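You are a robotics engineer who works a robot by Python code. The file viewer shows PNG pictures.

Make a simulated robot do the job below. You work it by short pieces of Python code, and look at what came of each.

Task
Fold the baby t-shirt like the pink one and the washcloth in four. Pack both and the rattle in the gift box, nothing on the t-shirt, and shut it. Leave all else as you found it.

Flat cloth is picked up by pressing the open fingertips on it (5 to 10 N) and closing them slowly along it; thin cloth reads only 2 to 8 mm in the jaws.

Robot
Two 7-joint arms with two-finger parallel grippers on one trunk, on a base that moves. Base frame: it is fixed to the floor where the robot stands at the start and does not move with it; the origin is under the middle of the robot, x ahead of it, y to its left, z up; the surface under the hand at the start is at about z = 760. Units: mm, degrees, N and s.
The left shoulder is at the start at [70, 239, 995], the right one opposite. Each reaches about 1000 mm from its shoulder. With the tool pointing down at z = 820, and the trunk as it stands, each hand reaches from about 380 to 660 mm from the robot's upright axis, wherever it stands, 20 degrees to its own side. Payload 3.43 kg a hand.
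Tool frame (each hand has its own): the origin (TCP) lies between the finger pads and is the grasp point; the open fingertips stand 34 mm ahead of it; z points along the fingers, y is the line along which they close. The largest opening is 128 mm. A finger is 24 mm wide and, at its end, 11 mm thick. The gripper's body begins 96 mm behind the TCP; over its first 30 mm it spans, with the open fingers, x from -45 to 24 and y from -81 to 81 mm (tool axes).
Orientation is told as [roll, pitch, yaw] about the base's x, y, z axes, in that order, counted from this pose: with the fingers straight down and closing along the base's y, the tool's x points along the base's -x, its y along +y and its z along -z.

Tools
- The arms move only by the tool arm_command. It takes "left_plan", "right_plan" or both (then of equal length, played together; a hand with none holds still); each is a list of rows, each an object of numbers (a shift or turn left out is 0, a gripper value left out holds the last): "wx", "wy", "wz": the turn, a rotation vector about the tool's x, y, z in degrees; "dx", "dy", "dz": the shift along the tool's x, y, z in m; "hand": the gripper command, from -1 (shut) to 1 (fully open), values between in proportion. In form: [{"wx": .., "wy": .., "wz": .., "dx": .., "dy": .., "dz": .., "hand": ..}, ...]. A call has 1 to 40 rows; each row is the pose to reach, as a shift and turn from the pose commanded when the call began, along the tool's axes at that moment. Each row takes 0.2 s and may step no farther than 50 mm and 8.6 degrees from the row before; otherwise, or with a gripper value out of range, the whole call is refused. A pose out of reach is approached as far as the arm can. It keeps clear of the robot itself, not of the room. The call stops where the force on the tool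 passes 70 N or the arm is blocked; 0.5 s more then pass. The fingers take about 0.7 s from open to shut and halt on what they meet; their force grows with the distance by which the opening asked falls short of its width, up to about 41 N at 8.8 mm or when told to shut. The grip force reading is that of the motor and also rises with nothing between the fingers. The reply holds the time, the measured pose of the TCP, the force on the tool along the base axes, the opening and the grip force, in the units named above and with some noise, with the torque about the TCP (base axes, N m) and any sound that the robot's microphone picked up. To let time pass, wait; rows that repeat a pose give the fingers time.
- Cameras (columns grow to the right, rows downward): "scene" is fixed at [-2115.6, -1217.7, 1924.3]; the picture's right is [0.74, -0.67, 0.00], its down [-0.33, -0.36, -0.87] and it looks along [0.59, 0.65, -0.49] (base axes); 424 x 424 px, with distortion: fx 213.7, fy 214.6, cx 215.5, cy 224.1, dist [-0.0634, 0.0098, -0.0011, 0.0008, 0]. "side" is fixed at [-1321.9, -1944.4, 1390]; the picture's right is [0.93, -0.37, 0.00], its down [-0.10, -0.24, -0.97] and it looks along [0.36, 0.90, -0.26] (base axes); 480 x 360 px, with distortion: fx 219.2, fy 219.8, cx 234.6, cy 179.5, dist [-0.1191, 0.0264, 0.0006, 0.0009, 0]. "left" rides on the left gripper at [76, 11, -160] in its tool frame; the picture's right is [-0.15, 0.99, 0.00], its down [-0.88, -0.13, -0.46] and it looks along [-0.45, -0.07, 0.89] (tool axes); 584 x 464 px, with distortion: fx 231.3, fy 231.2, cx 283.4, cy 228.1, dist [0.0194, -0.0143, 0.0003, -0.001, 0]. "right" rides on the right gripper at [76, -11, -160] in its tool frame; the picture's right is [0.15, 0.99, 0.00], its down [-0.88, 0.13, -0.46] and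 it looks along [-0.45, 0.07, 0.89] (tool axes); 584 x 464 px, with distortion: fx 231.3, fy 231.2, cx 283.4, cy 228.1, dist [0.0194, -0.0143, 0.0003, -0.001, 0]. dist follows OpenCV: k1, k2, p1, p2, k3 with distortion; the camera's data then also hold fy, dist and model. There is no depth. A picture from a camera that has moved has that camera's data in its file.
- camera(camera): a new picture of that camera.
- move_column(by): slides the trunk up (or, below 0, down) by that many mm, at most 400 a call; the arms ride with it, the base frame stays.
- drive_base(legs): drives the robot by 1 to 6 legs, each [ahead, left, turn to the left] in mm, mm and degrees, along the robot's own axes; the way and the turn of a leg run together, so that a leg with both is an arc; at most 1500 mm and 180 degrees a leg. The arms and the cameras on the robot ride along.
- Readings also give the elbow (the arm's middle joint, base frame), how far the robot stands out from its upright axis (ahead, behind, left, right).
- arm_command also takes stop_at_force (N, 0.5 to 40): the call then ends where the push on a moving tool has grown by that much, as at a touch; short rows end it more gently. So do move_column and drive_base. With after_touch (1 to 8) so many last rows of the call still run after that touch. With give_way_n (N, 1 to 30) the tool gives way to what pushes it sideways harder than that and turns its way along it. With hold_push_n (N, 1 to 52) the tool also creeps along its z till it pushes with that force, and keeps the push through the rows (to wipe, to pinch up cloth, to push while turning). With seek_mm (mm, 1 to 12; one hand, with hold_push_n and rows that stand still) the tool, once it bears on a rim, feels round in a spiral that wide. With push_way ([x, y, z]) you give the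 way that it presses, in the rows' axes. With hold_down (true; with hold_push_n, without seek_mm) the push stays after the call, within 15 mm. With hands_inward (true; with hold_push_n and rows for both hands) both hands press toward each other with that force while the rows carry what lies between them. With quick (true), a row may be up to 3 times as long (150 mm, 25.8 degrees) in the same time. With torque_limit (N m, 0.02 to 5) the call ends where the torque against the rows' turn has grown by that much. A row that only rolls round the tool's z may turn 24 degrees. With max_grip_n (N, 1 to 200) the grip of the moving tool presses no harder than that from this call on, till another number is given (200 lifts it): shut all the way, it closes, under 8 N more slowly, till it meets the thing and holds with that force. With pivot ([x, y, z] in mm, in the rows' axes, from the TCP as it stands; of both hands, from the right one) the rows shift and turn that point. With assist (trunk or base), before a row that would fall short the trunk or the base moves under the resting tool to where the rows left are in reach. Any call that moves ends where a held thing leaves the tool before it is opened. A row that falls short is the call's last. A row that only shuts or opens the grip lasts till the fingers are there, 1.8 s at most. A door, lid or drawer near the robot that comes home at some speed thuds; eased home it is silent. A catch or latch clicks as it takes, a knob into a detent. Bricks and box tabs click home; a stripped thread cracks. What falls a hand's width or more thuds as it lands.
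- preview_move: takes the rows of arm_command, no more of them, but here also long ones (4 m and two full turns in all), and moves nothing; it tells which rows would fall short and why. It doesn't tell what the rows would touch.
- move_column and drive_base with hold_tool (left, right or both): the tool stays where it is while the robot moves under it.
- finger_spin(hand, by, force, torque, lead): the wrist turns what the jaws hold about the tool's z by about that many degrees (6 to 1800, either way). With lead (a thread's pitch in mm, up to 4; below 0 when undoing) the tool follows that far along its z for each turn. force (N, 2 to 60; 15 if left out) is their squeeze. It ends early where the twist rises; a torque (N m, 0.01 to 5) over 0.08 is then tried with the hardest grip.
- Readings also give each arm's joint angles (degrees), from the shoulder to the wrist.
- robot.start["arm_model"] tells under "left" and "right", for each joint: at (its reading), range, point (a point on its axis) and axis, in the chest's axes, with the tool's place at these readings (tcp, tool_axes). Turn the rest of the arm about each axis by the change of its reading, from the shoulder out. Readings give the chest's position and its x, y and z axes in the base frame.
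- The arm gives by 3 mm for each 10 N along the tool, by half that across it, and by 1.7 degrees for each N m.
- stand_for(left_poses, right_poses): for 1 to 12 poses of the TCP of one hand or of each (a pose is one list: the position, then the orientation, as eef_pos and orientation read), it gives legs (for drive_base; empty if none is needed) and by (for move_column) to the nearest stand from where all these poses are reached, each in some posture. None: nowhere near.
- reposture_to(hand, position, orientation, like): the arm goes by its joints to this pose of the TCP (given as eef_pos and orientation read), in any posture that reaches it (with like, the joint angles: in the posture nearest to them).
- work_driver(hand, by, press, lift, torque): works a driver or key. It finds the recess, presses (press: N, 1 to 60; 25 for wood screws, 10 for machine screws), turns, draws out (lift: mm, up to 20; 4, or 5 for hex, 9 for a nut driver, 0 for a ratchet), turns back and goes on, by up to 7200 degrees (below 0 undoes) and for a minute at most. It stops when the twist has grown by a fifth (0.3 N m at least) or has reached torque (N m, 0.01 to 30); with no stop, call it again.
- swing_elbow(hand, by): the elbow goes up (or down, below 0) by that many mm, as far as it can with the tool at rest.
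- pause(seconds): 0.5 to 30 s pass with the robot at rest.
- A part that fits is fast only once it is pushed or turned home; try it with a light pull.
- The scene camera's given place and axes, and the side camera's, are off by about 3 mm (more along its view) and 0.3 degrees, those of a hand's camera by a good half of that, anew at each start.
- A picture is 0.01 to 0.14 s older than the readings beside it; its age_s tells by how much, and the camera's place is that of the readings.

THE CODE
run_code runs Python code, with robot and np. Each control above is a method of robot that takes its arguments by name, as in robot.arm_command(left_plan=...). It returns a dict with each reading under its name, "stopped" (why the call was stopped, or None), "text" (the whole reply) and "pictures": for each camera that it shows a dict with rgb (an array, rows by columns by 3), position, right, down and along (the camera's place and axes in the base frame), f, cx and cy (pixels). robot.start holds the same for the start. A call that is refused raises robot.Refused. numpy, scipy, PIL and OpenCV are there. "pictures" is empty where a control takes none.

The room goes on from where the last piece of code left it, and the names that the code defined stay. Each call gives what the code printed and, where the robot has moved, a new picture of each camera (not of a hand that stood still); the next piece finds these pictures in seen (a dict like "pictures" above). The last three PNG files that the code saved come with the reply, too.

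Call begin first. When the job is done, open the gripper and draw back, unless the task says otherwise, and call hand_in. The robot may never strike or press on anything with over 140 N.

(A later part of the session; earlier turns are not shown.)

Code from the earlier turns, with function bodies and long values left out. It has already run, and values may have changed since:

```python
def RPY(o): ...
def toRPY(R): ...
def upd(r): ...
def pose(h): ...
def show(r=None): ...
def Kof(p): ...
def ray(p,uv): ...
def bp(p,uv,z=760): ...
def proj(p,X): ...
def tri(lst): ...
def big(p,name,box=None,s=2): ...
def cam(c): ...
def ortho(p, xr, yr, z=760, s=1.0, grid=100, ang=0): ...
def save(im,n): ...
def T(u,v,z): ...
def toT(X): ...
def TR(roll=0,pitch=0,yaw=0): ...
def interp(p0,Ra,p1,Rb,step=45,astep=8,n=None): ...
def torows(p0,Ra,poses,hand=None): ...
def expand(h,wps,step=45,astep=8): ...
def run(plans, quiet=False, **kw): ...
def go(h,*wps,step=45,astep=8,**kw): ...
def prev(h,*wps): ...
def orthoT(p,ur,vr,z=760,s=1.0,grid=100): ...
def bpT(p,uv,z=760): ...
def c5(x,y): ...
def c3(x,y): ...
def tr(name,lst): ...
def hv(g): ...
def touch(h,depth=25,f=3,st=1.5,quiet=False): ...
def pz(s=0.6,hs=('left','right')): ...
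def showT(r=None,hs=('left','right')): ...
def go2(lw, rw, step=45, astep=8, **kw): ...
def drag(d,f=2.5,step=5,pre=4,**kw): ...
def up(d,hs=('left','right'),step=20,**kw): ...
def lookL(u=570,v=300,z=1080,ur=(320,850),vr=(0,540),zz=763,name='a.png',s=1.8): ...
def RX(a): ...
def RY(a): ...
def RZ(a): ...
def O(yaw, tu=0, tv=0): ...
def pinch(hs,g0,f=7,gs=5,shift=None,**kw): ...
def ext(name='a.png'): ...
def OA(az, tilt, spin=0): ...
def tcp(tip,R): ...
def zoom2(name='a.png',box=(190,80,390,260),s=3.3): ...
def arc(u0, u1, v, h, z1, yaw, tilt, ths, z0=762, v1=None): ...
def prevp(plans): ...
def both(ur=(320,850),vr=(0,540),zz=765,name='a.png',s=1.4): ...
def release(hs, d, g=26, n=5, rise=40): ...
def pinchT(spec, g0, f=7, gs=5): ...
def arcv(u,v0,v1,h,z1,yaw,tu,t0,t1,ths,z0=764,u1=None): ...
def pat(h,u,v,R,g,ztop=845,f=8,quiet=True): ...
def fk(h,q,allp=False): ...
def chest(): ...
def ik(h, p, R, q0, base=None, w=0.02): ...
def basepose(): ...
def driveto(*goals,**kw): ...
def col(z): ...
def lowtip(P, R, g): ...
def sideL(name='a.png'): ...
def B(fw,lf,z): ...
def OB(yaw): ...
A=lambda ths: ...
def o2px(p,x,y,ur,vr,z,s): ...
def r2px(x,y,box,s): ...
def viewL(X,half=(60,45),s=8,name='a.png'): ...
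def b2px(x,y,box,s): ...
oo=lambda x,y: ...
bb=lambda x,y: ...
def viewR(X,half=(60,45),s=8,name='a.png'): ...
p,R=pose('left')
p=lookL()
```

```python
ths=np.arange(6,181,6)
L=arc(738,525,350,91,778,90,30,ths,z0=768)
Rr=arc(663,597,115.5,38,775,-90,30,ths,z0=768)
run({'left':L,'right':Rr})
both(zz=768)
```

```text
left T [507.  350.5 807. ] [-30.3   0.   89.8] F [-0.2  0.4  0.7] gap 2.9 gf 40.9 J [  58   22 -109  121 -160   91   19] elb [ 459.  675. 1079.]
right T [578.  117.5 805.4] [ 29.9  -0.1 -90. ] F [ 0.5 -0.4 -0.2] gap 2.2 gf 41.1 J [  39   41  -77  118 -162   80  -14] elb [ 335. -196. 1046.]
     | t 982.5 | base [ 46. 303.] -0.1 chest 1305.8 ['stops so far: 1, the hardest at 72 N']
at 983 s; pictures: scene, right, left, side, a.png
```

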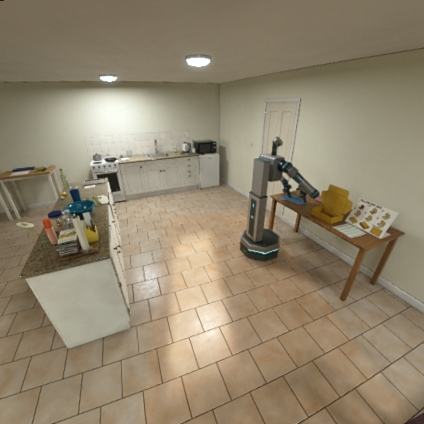

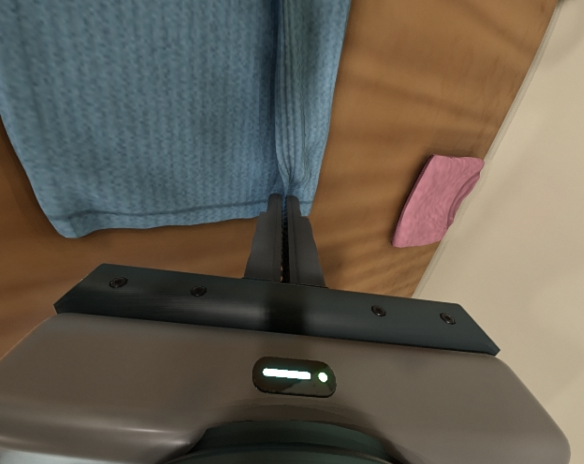

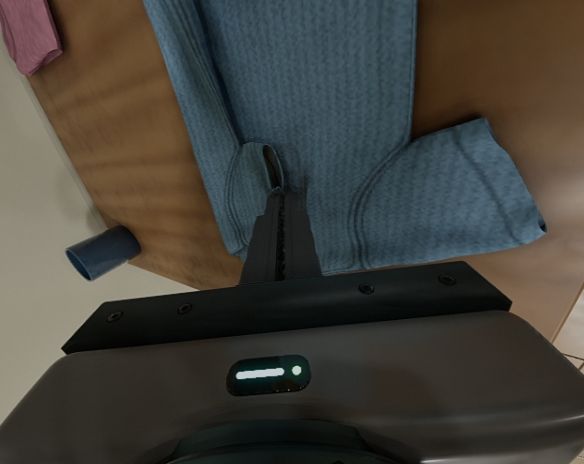

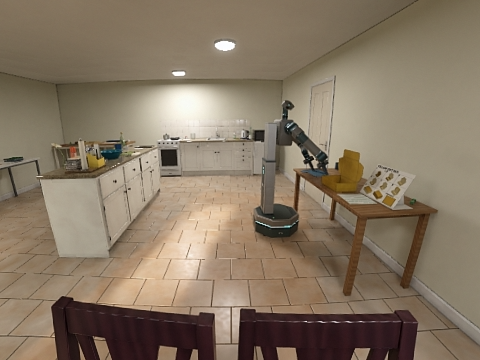

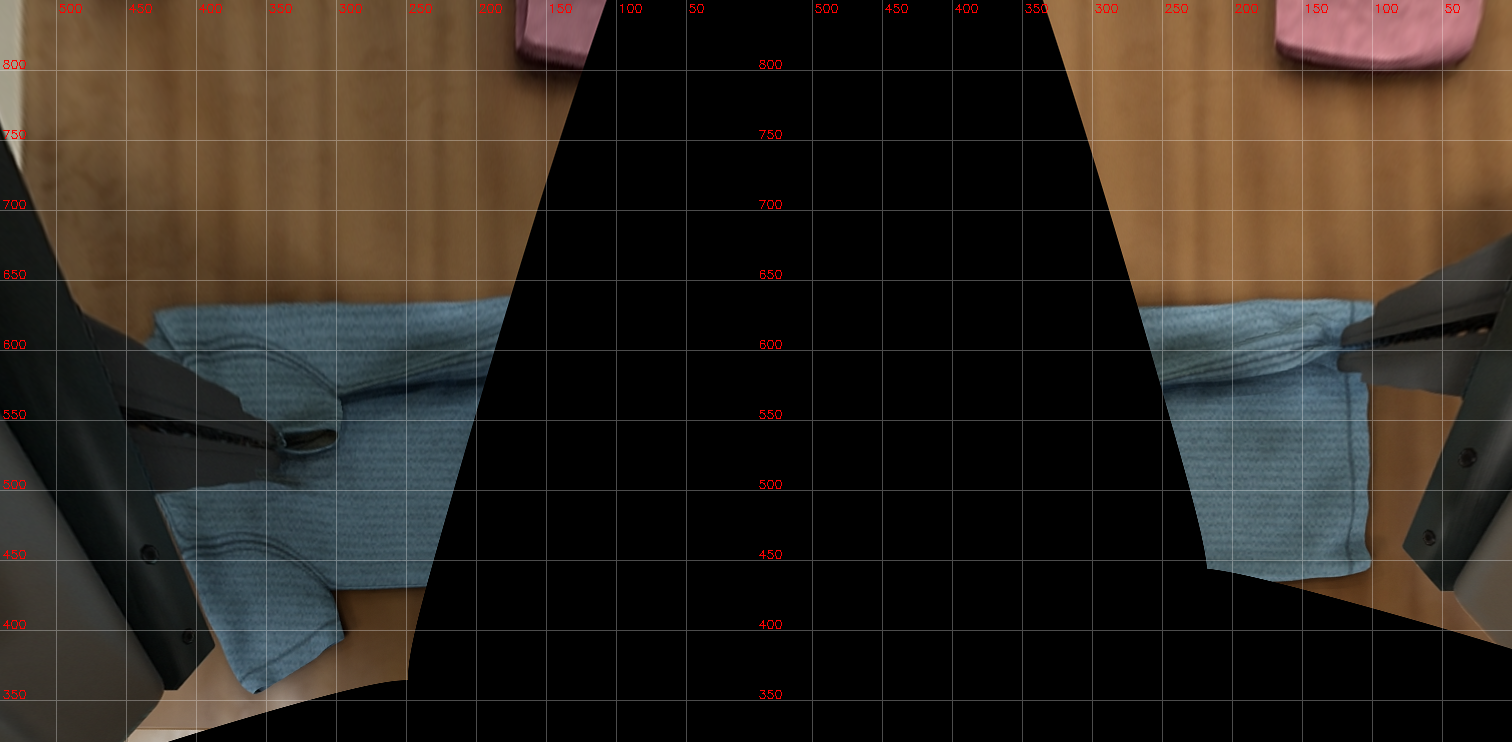

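```python
run({'left':[(pose('left')[0]+T(-1*k,0,-0.5*k),pose('left')[1],-1) for k in (1,2)],'right':[(pose('right')[0]+T(-2*k,0,-0.5*k),pose('right')[1],-1) for k in (1,2)]},quiet=True)
release(['left','right'],T(-20,0,0))
run({'left':expand('left',[(T(480,380,950),O(90))]),'right':expand('right',[(T(520,20,950),O(-90))])},quiet=True)
p=lookL()
```

```text
left T [481.1 350.1 853.3] [-30.1  -0.   89.9] F [-0.3 -0.8  0.4] gap 25.7 gf 0.1 J [  60   22 -107  129 -157   99   21] elb [ 467.  670. 1094.]
right T [550.4 114.9 849.7] [ 29.7   0.1 -90.1] F [-0.2  0.2  0.3] gap 25.9 gf 0.1 J [  40   43  -76  127 -160   87  -12] elb [ 335. -208. 1058.]
     | t 986.2 | base [ 46. 303.] -0.1 chest 1304.8 ['stops so far: 1, the hardest at 72 N']
at 989 s; pictures: scene, right, left, side, a.png
```

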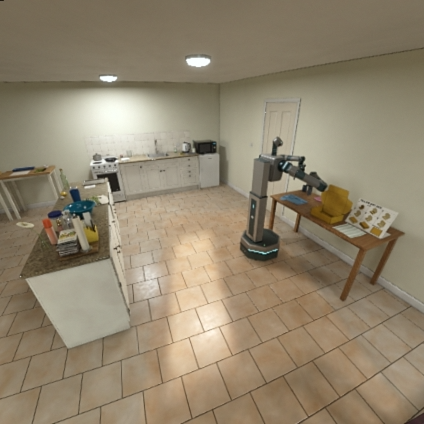

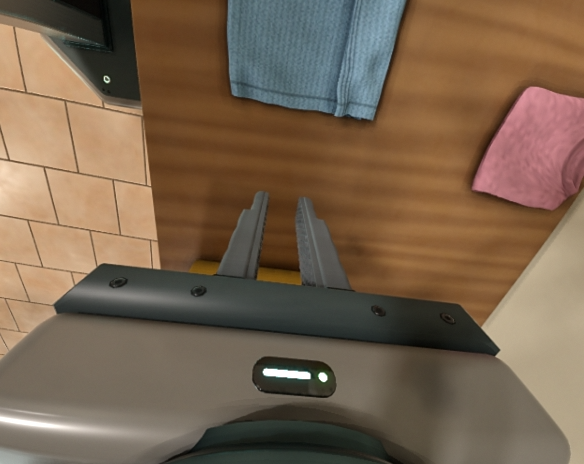

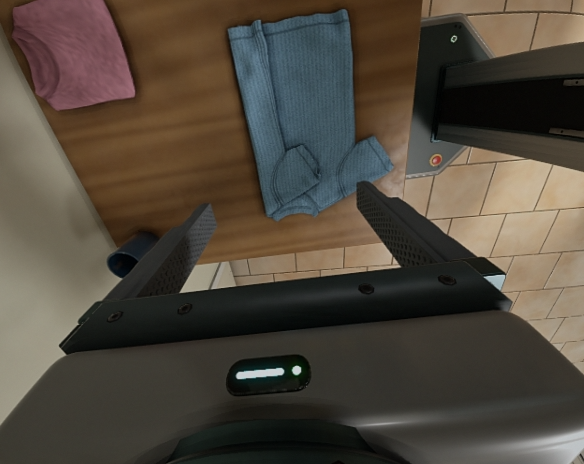

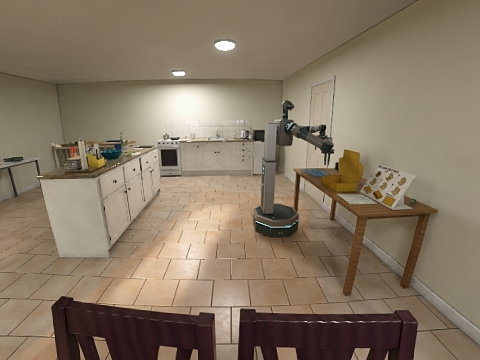

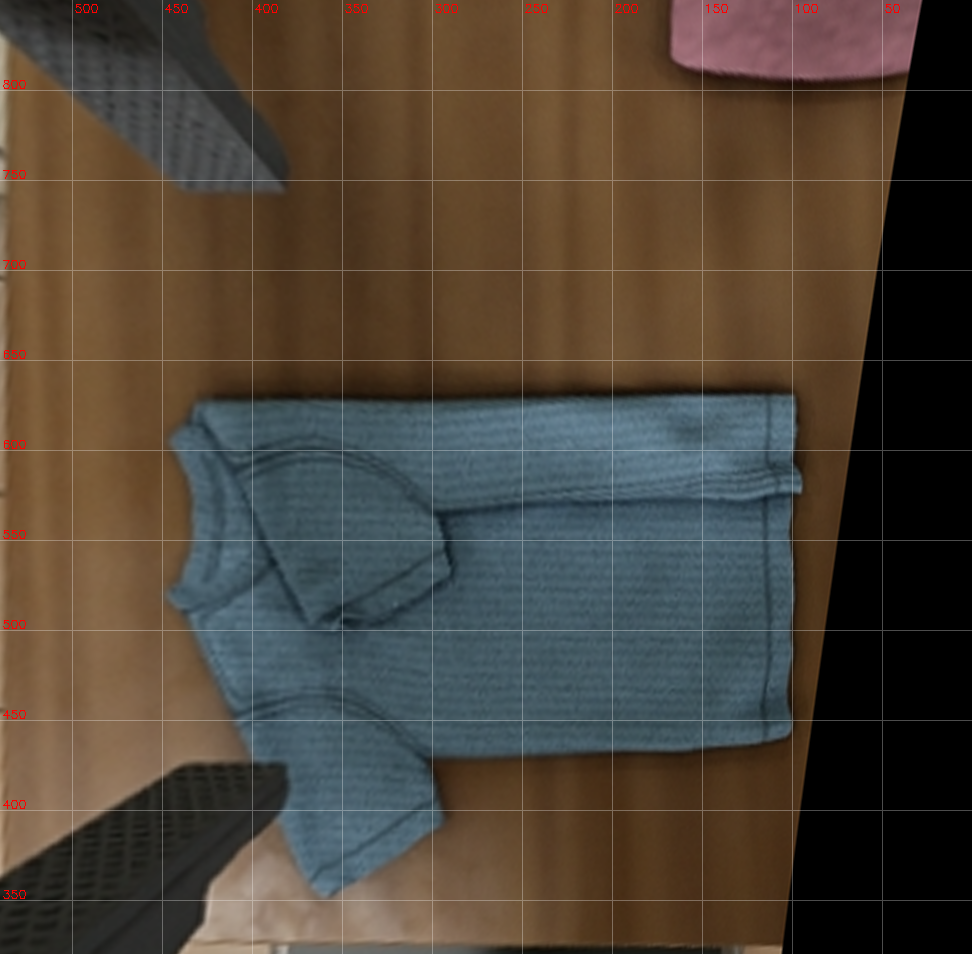

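```python
go('left',(T(500,400,880),O(90),1),quiet=True)
viewL(T(520,345,768),half=(70,55),s=7)
```

```text
at 991 s; pictures: scene, left, side, a.png
```

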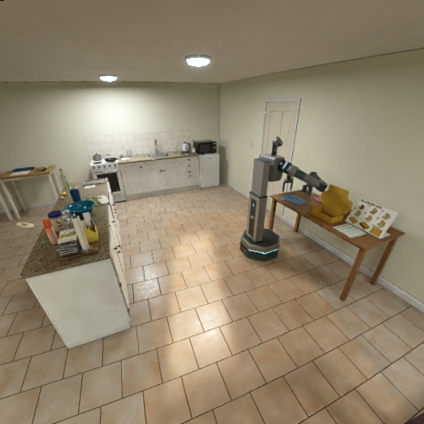

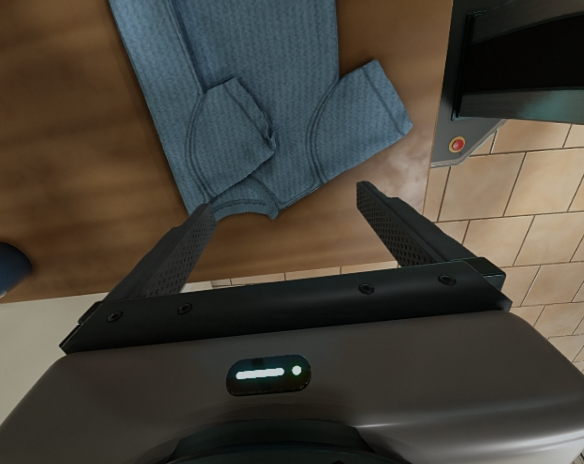

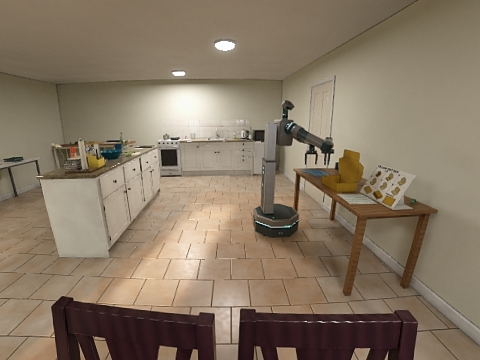

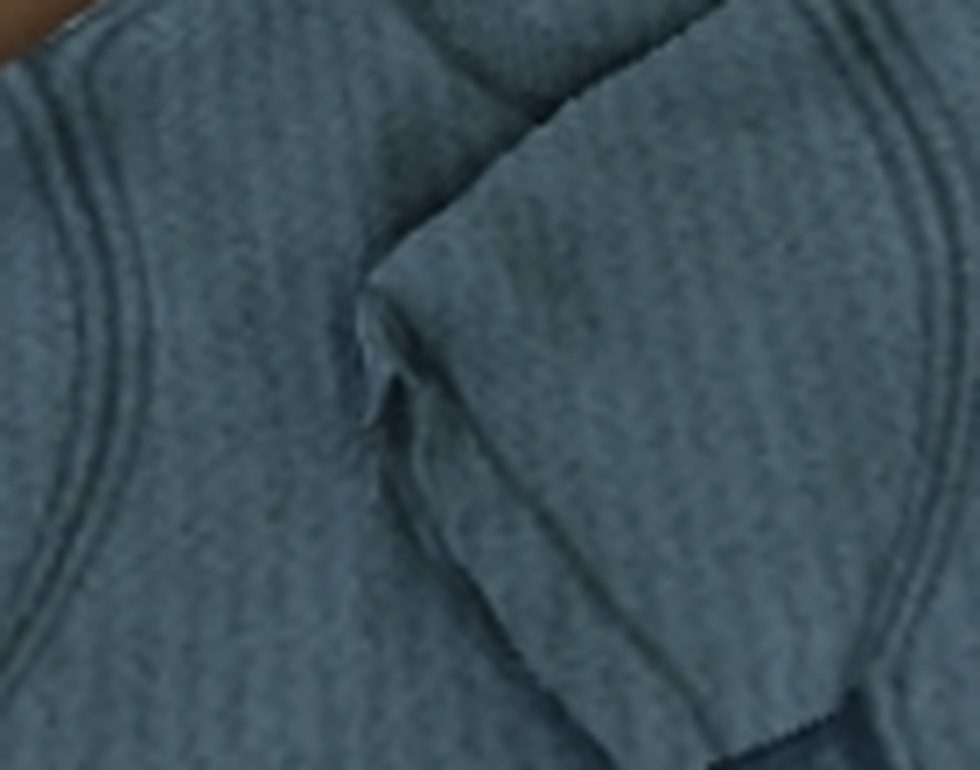

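```python
go('left',(T(366,350,850),O(90),hv(32)))
go('right',(T(447,116,850),O(-90),hv(32)))
run({'left':expand('left',[(T(366,349,805),O(90))],20),'right':expand('right',[(T(447,116,806),O(-90))],20)},quiet=True)
touch('left',16);touch('right',16)
zoom2('b.png')
pinch(['left','right'],32,shift={'left':T(14,0,0),'right':T(14,0,0)})
up(12,step=6)
zoom2()
```

```text
left T [366.3 348.7 849.8] [ 0.2 -0.1 89.7] F [ 0.6 -0.5 -0.2] gap 32.1 gf 0.0 J [  57   22  -99  132 -127   95   20] elb [ 456.  676. 1078.]
     | t 992.6 | base [ 46. 303.] -0.1 chest 1303.8 ['stops so far: 1, the hardest at 72 N']
right T [446.8 115.  848.9] [  0.1  -0.1 -90.1] F [0.6 0.9 0.6] gap 31.8 gf 0.2 J [  43   43  -74  129 -127   96  -12] elb [ 350. -210. 1069.]
     | t 993.9 | base [ 46. 303.] -0.1 chest 1303.8 ['stops so far: 1, the hardest at 72 N']
left T [365.  349.9 797.9] [ 0.   0.  90.2] F [-0.6  0.   1.9] gap 32.1 gf 0.0 J [  53   23 -102  126 -133   90   17] elb [ 436.  678. 1054.]
    stopped in row 9 (left hand): the force on the tool changed by as much as was asked; the commanded pose now li | t 997.6 | base [ 46. 303.] -0.1 chest 1303.7 ['stops so far: 1, the hardest at 72 N']
right T [446.  117.8 797.1] [  0.2   0.  -90.1] F [-0.9 -0.3  1.1] gap 31.8 gf 0.0 J [  40   42  -76  123 -132   91  -14] elb [ 335. -203. 1049.]
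    stopped in row 10 (right hand): the force on the tool changed by as much as was asked; the commanded pose now  | t 1000.2 | base [ 46. 303.] -0.1 chest 1303.7 ['stops so far: 1, the hardest at 72 N']
left T [380.1 349.7 795.7] [ 0.  -0.2 89.9] F [-1.6  0.3  6.7] gap 3.0 gf 40.6 J [  54   23 -102  124 -132   89   15] elb [ 440.  680. 1062.]
right T [459.2 116.7 796.3] [  0.1   0.  -89.8] F [-2.1  1.4  7.6] gap 2.5 gf 40.8 J [  40   42  -76  121 -131   90  -16] elb [ 340. -200. 1054.]
     | t 1003.8 | base [ 46. 303.] -0.1 chest 1305.3 ['stops so far: 1, the hardest at 72 N']
left T [380.  349.1 806.5] [ 0.  -0.2 90. ] F [-0.6  0.1  0.1] gap 3.0 gf 41.6 J [  55   23 -101  126 -131   90   16] elb [ 446.  681. 1064.]
right T [461.4 117.7 807. ] [  0.2   0.1 -89.9] F [-0.4 -0.4 -0.2] gap 2.5 gf 40.9 J [  41   42  -75  122 -130   92  -16] elb [ 346. -200. 1060.]
     | t 1004.8 | base [ 46. 303.] -0.1 chest 1304.6 ['stops so far: 1, the hardest at 72 N']
at 1005 s; pictures: scene, right, left, side, b.png, a.png
```

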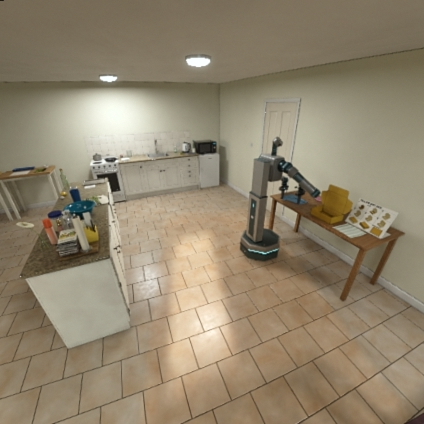

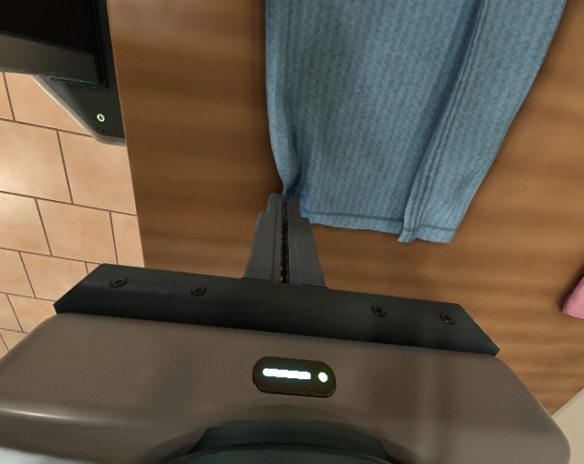

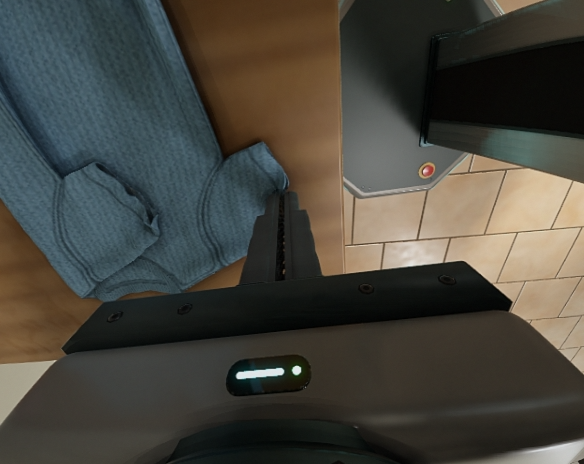

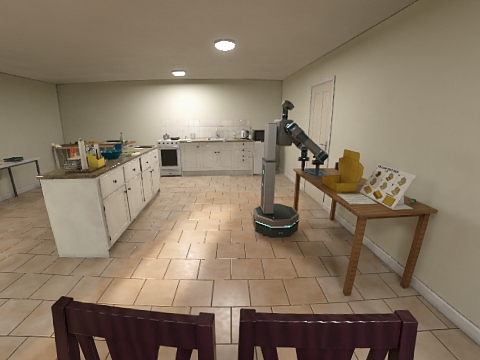

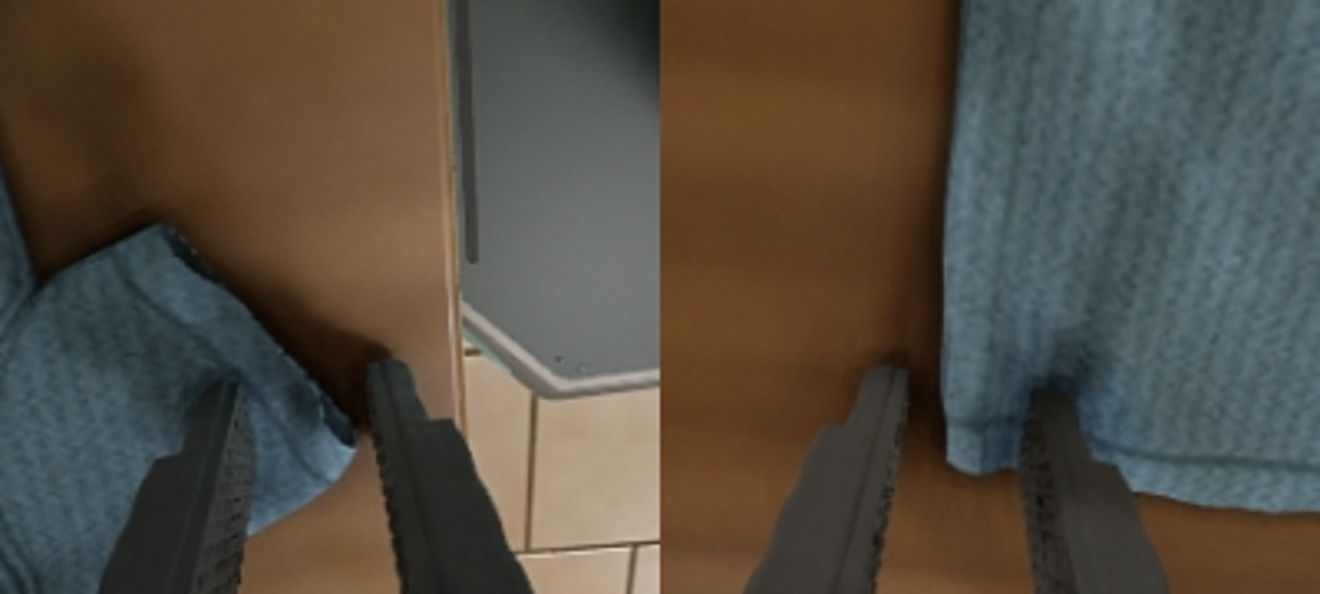

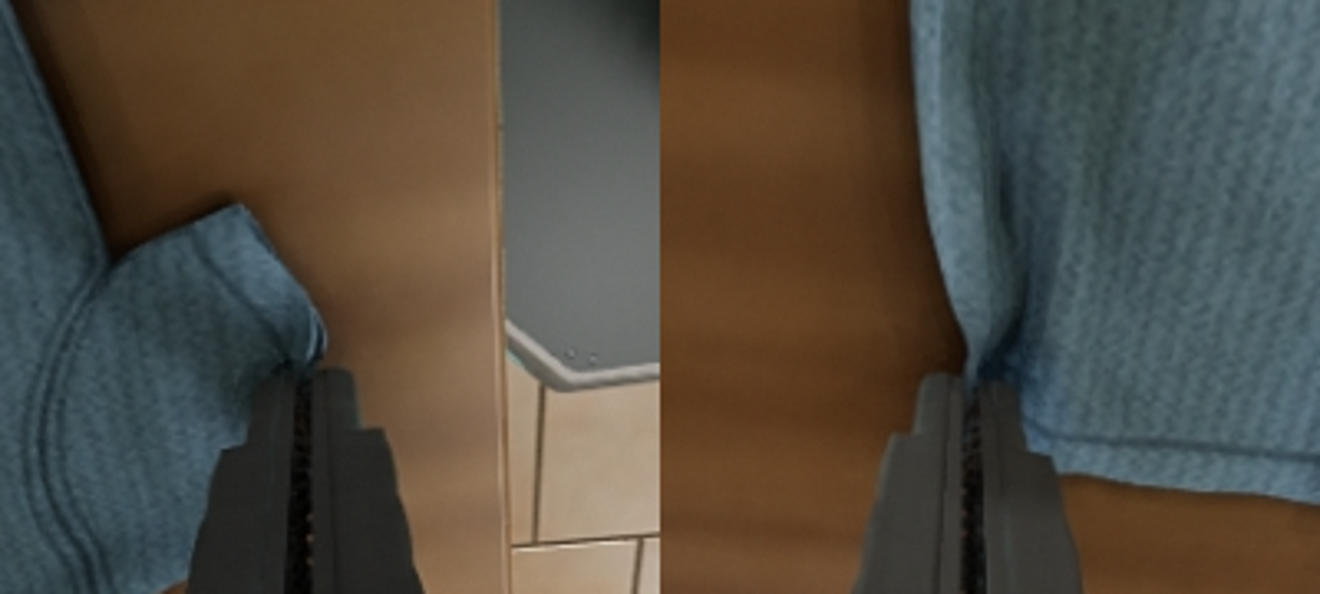

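```python
L=arc(380,596,349,91,781,90,30,ths,z0=768)
Rr=arc(461,523,117,38,776,-90,30,ths,z0=768)
run({'left':L,'right':Rr})
both(zz=768)
```

```text
left T [612.4 349.7 810. ] [29.9  0.1 90.4] F [ 0.8 -0.1  0.6] gap 3.0 gf 40.9 J [ 64  10 -88  58 -88  94 -41] elb [ 499.  585. 1114.]
right T [539.6 115.2 804.2] [-30.1  -0.  -90.1] F [-0.7  0.1  0.1] gap 2.5 gf 40.4 J [ 53  30 -75  84 -98 100 -38] elb [ 426. -127. 1080.]
     | t 1011.5 | base [ 46. 303.] -0.1 chest 1305.2 ['stops so far: 1, the hardest at 72 N']
at 1011 s; pictures: scene, right, left, side, a.png
```

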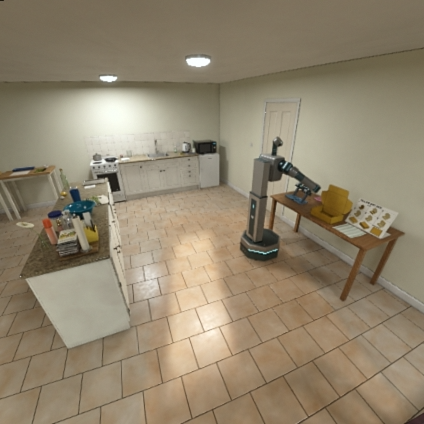

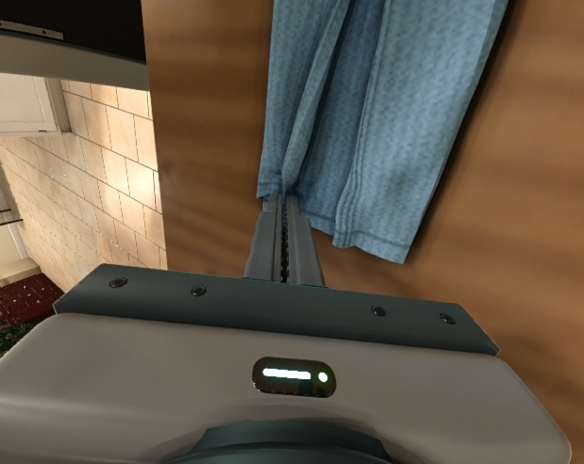

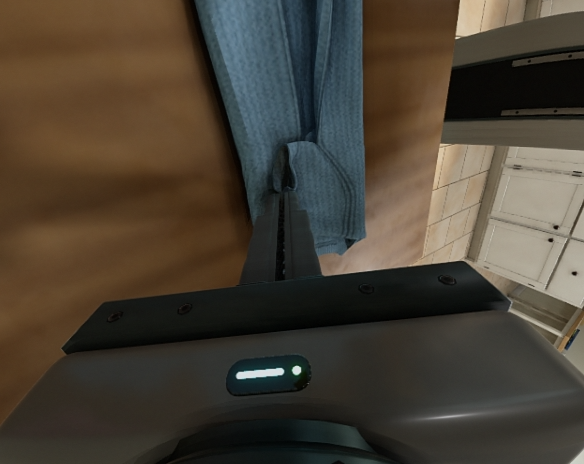

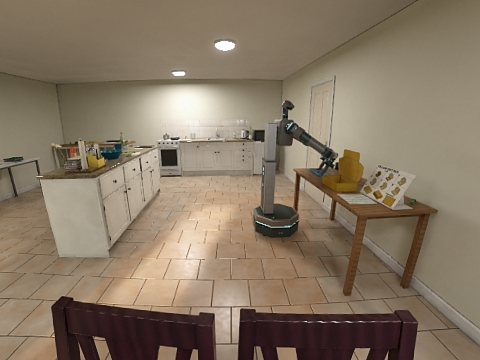

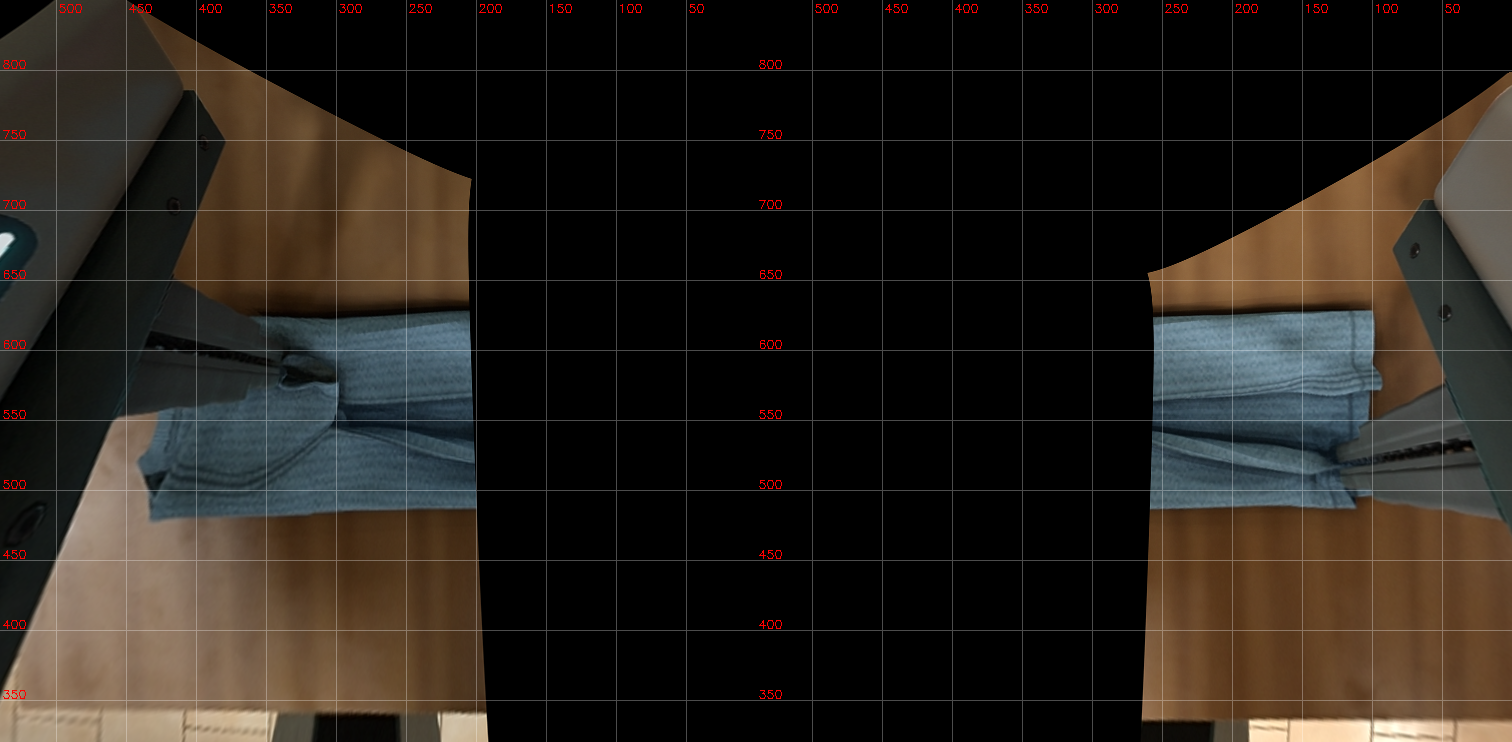

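```python
run({'left':[(pose('left')[0]+T(2.5*k,0,-0.3*k),pose('left')[1],-1) for k in (1,2,3)],'right':[(pose('right')[0]+T(1.7*k,0,0),pose('right')[1],-1) for k in (1,2,3)]},quiet=True)
release(['left','right'],T(20,0,0))
run({'left':expand('left',[(T(620,380,950),O(90))]),'right':expand('right',[(T(520,20,950),O(-90))])},quiet=True)
p=lookL()
```

```text
left T [644.7 348.5 853.8] [29.9  0.  90.5] F [-0.9  0.1 -1.5] gap 25.4 gf 0.0 J [ 68   8 -86  54 -86  98 -43] elb [ 517.  570. 1142.]
right T [569.6 116.9 850.7] [-30.1  -0.  -90.1] F [ 0.4 -0.2  0.7] gap 26.5 gf 0.0 J [ 60  30 -78  82 -92 102 -38] elb [ 450. -123. 1114.]
     | t 1015.2 | base [ 46. 303.] -0.1 chest 1302.9 ['stops so far: 1, the hardest at 72 N']
at 1018 s; pictures: scene, right, left, side, a.png
```

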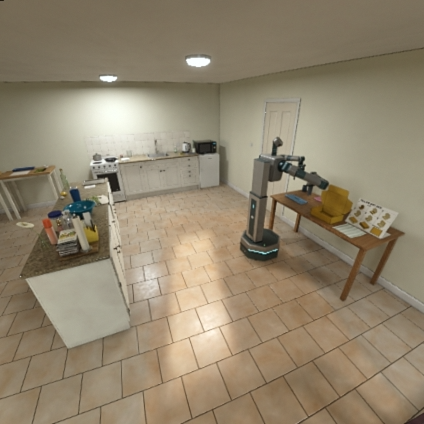

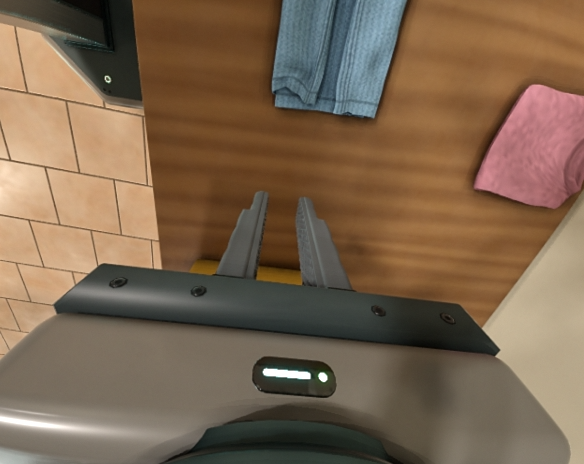

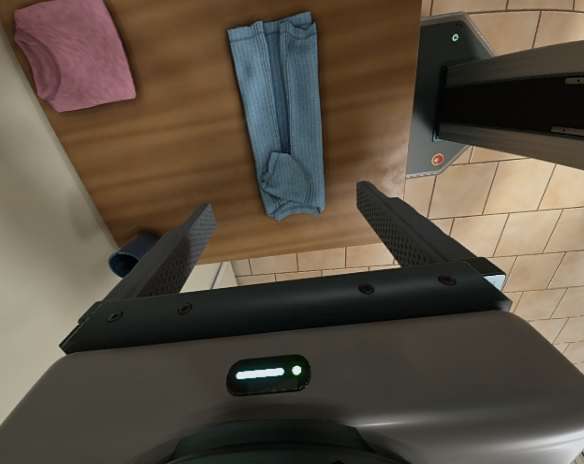

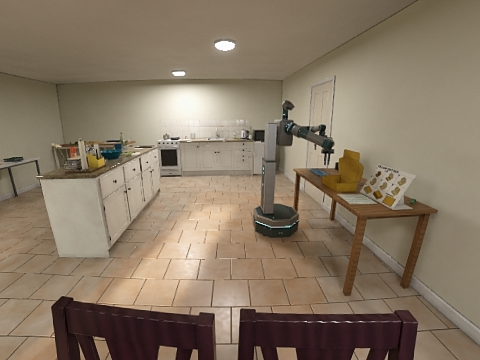

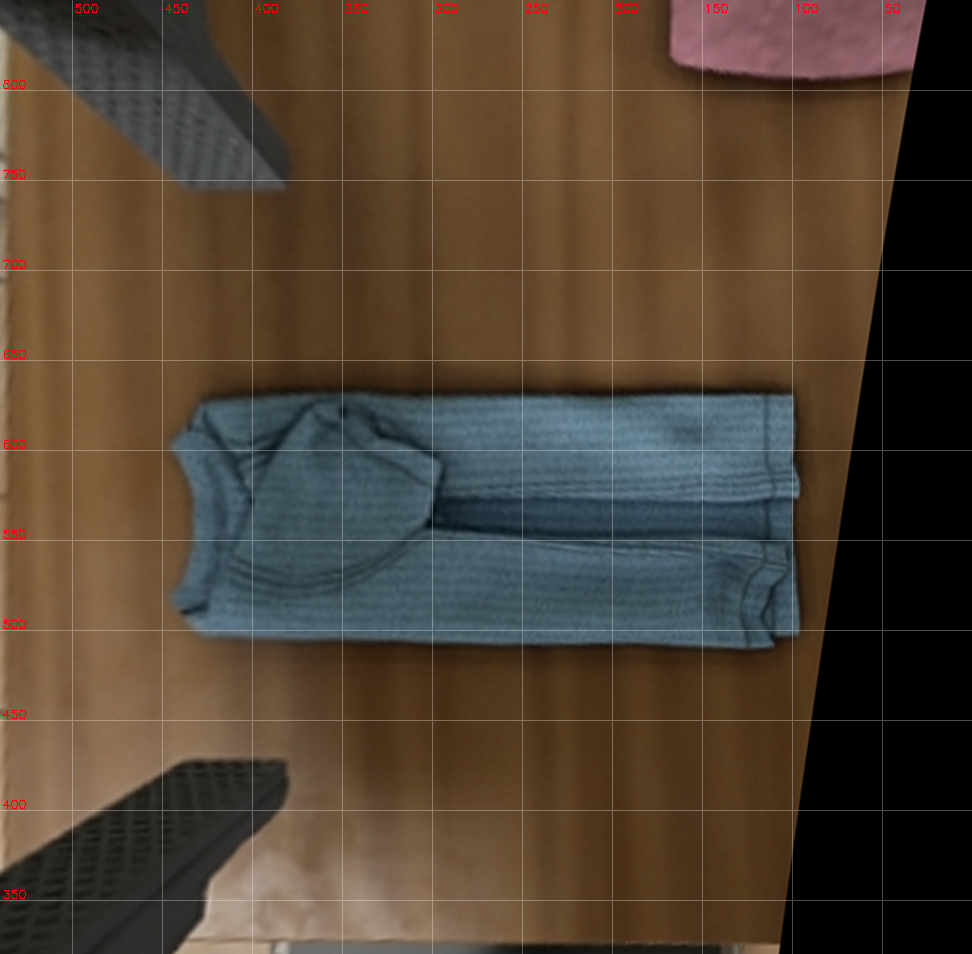

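```python
go('right',(T(520,60,900),O(-90),1),(T(530,90,850),O(-90),1),quiet=True)
viewR(T(530,115,770),half=(90,60),s=6,name='b.png')
```

```text
at 1019 s; pictures: scene, right, side, b.png
```

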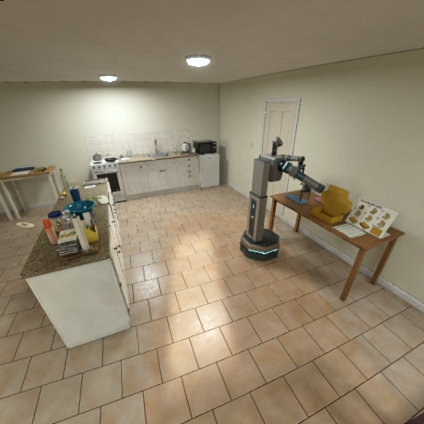

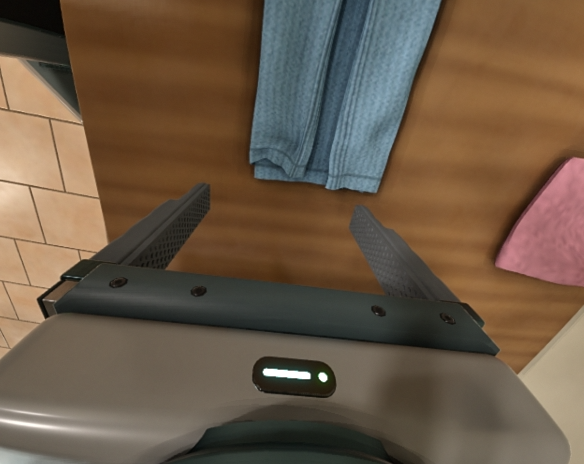

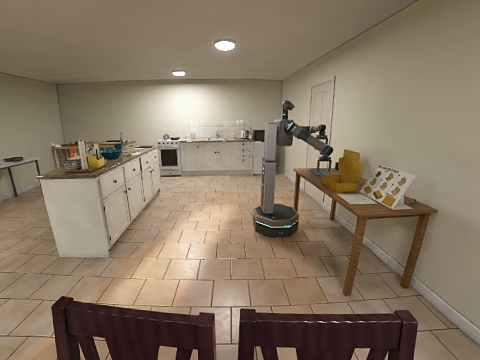

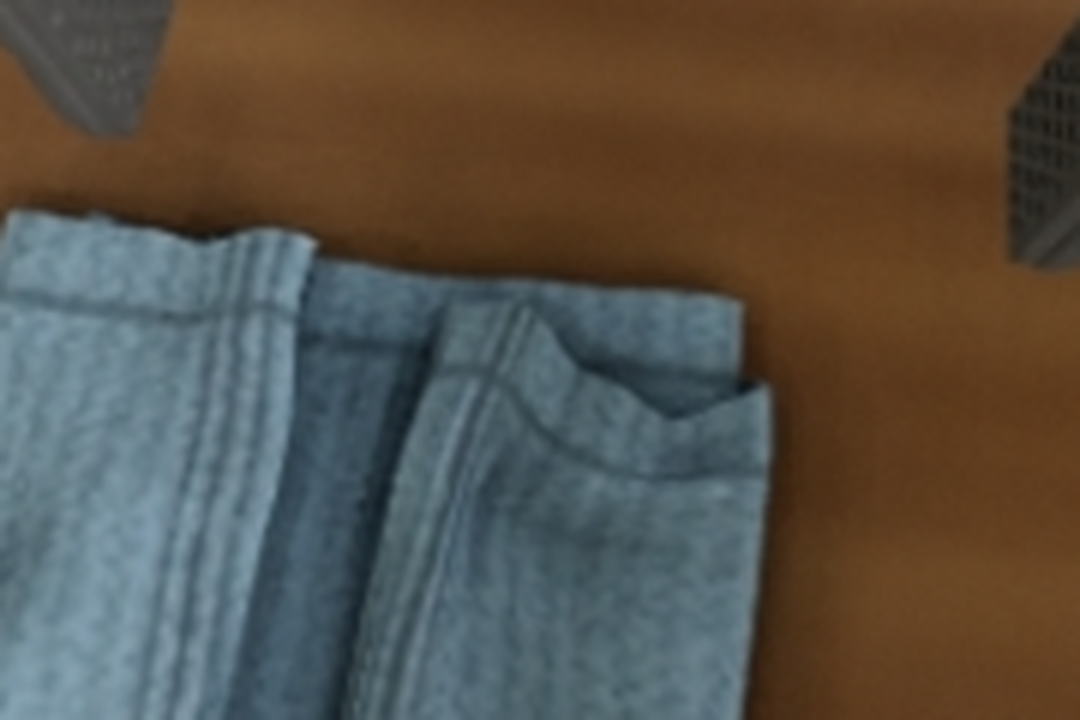

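```python
RL=O(180,-6,5);RRt=O(0,6,5)
go('right',(T(500,70,900),O(-90),hv(43)),(T(470,80,900),RRt,hv(43)))
go('left',(T(660,300,1000),O(135),hv(36)),(T(680,250,950),RL,hv(36)),(T(670,120,900),RL,hv(36)))
go2([(tcp(T(640,107,815),RL),RL),(tcp(T(616,107,790),RL),RL)],[(tcp(T(490,111,815),RRt),RRt),(tcp(T(508,111,790),RRt),RRt)],step=15,stop_at_force=10)
both(zz=768)
```

```text
right T [468.1  79.7 898.6] [ 4.7 -6.3  0.1] F [-0.6 -0.8 -0.1] gap 42.9 gf 0.1 J [  63   54  -90  134 -123   80  -98] elb [ 361. -265. 1178.]
     | t 1022.8 | base [ 46. 303.] -0.1 chest 1303.7 ['stops so far: 1, the hardest at 72 N']
left T [671.5 120.6 900.6] [ -5.1  -6.  179.8] F [-0.4 -0.1  0.7] gap 36.5 gf 0.1 J [  73  -19  -86   39 -105   90   58] elb [ 492.  372. 1187.]
     | t 1027.5 | base [ 46. 303.] -0.1 chest 1302.9 ['stops so far: 1, the hardest at 72 N']
left T [619.1 105.3 823.9] [ -5.1  -5.9 179.9] F [ 0.3 -0.2 -1. ] gap 36.5 gf 0.0 J [  65  -19  -90   43 -109   86   64] elb [ 471.  370. 1140.]
right T [504.4 107.2 825. ] [ 5.1 -5.9  0. ] F [0.6 0.1 0. ] gap 42.9 gf 0.0 J [  58   47  -92  122 -128   74 -101] elb [ 382. -228. 1132.]
     | t 1031.8 | base [ 46. 303.] -0.1 chest 1302.9 ['stops so far: 1, the hardest at 72 N']
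at 1032 s; pictures: scene, right, left, side, a.png
```

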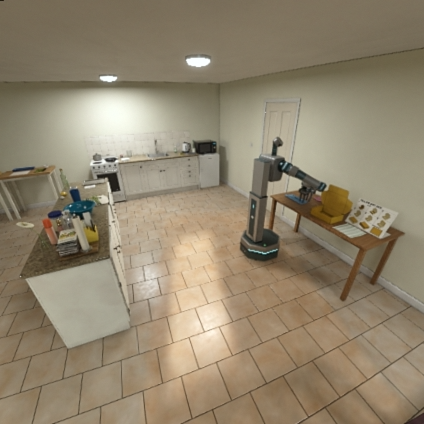

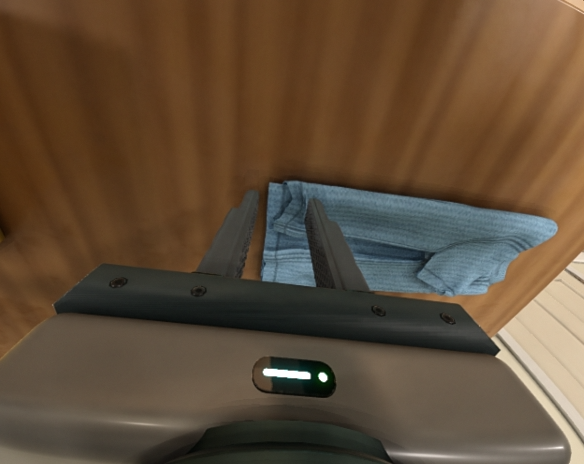

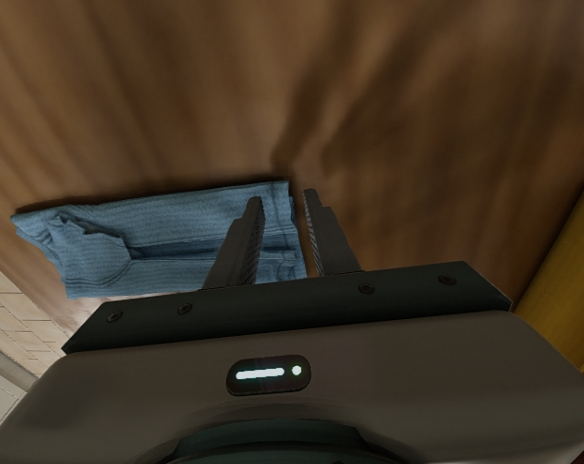

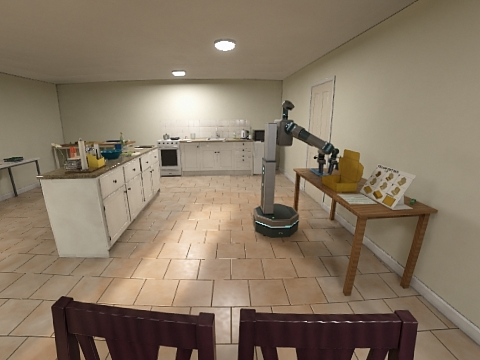

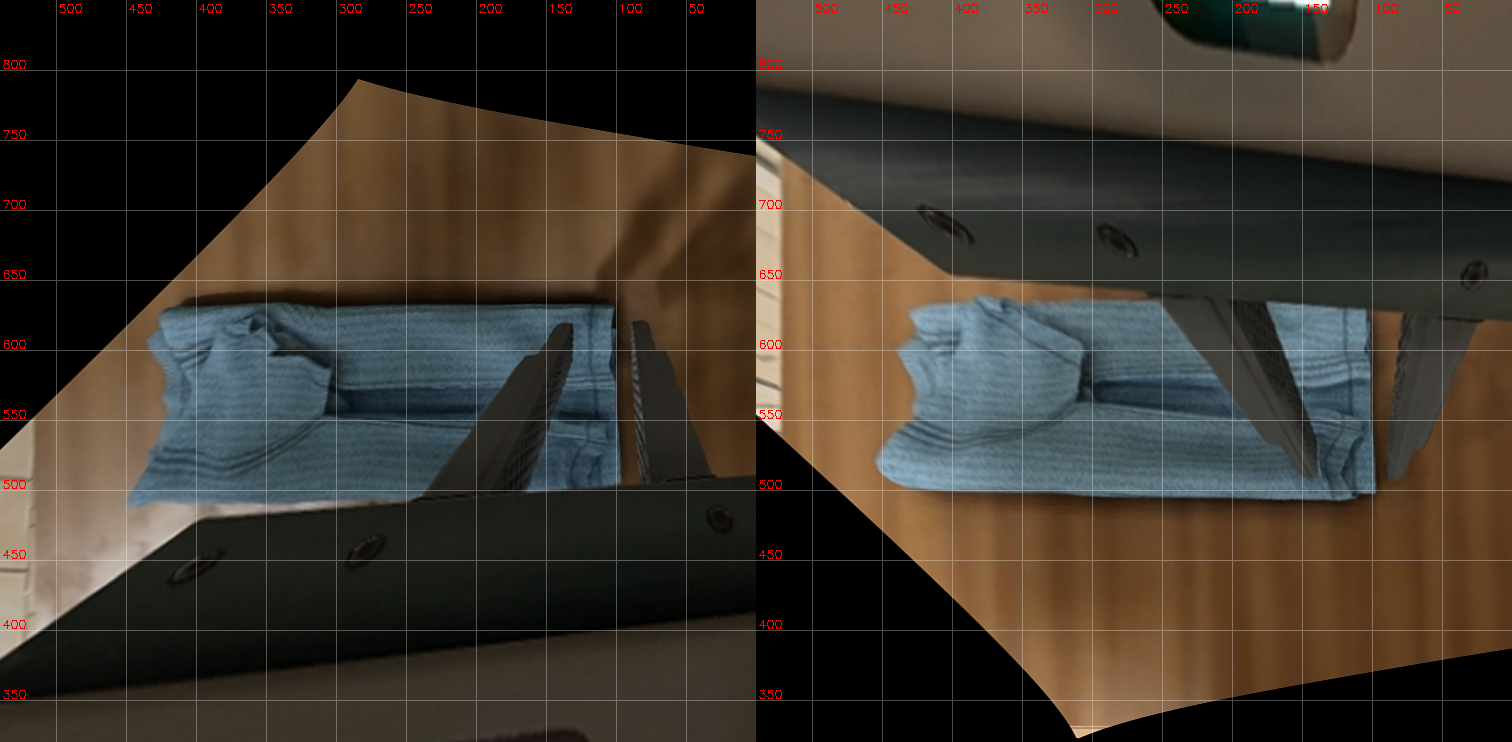

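```python
def pinchG(spec,f=7,n=7):
    pl={}
    for h,(sh,R1,g0) in spec.items():
        p,R=pose(h);tip=p+34*R[:,2]
        seg=interp(tip,R,tip+sh,R1,n=n)
        rows=[(tcp(t,Q),Q,hv(g0*(1-(k+1)/n))) for k,(t,Q) in enumerate(seg)]
        pl[h]=[(p,R)]*6+rows+[(rows[-1][0],R1,-1)]*5
    return run(pl,hold_push_n=f)
go2([(tcp(T(617,109,774),RL),RL)],[(tcp(T(509,112,774),RRt),RRt)],step=8,quiet=True)
touch('left',16);touch('right',16)
zoom2('b.png')
pinchG({'left':(T(0,15,-.5),O(180,-6,10),36),'right':(T(0,18,-.5),O(0,6,10),43)})
up(20,step=5)
zoom2(box=(190,110,390,290))
```

```text
left T [621.3 106.  796.7] [  -5.    -6.  -179.7] F [-0.8 -1.2  1.8] gap 36.5 gf 0.2 J [  63  -21  -91   38 -109   83   61] elb [ 464.  356. 1129.]
    stopped in row 10 (left hand): the force on the tool changed by as much as was asked; the commanded pose now l | t 1035.2 | base [ 46. 303.] -0.1 chest 1302.8 ['stops so far: 1, the hardest at 72 N']
right T [506.9 108.3 797.5] [ 5.2 -5.8  0. ] F [-0.  -0.5  0.6] gap 42.9 gf 0.2 J [  56   46  -93  118 -130   72 -102] elb [ 377. -221. 1120.]
    stopped in row 9 (right hand): the force on the tool changed by as much as was asked; the commanded pose now l | t 1037.6 | base [ 46. 303.] -0.1 chest 1302.8 ['stops so far: 1, the hardest at 72 N']
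left T [620.2 115.7 798. ] [ -9.5  -5.7 179.9] F [ 0.  -5.1  6.4] gap 5.0 gf 5.4 J [  64  -23  -93   34 -110   85   60] elb [ 457.  345. 1132.]
right T [506.5 123.3 797.3] [ 9.8 -6.4  0. ] F [-0.9 -1.7  5.9] gap 7.0 gf 8.2 J [  54   46  -92  118 -130   68 -103] elb [ 373. -221. 1117.]
     | t 1040.8 | base [ 46. 303.] -0.1 chest 1303.1 ['left hand out of reach, approached as far as the arm can: row 14 (row 14: joint 2 at its end (1 is at the shoulder); short by 0.0 mm and 0.0 degrees)', 'stops so far: 1, the hardest at 72 N']
left T [620.7 117.7 813.6] [ -10.    -5.9 -179.8] F [-0.5 -0.3 -0.1] gap 4.8 gf 4.6 J [  64  -22  -90   38 -112   88   62] elb [ 460.  353. 1137.]
right T [506.4 124.5 813.8] [ 9.9 -6.2 -0. ] F [0.  0.2 0.3] gap 6.1 gf 4.8 J [  55   46  -91  120 -128   69 -103] elb [ 374. -225. 1125.]
     | t 1042.2 | base [ 46. 303.] -0.1 chest 1305.6 ['stops so far: 1, the hardest at 72 N']
at 1042 s; pictures: scene, right, left, side, b.png, a.png
```

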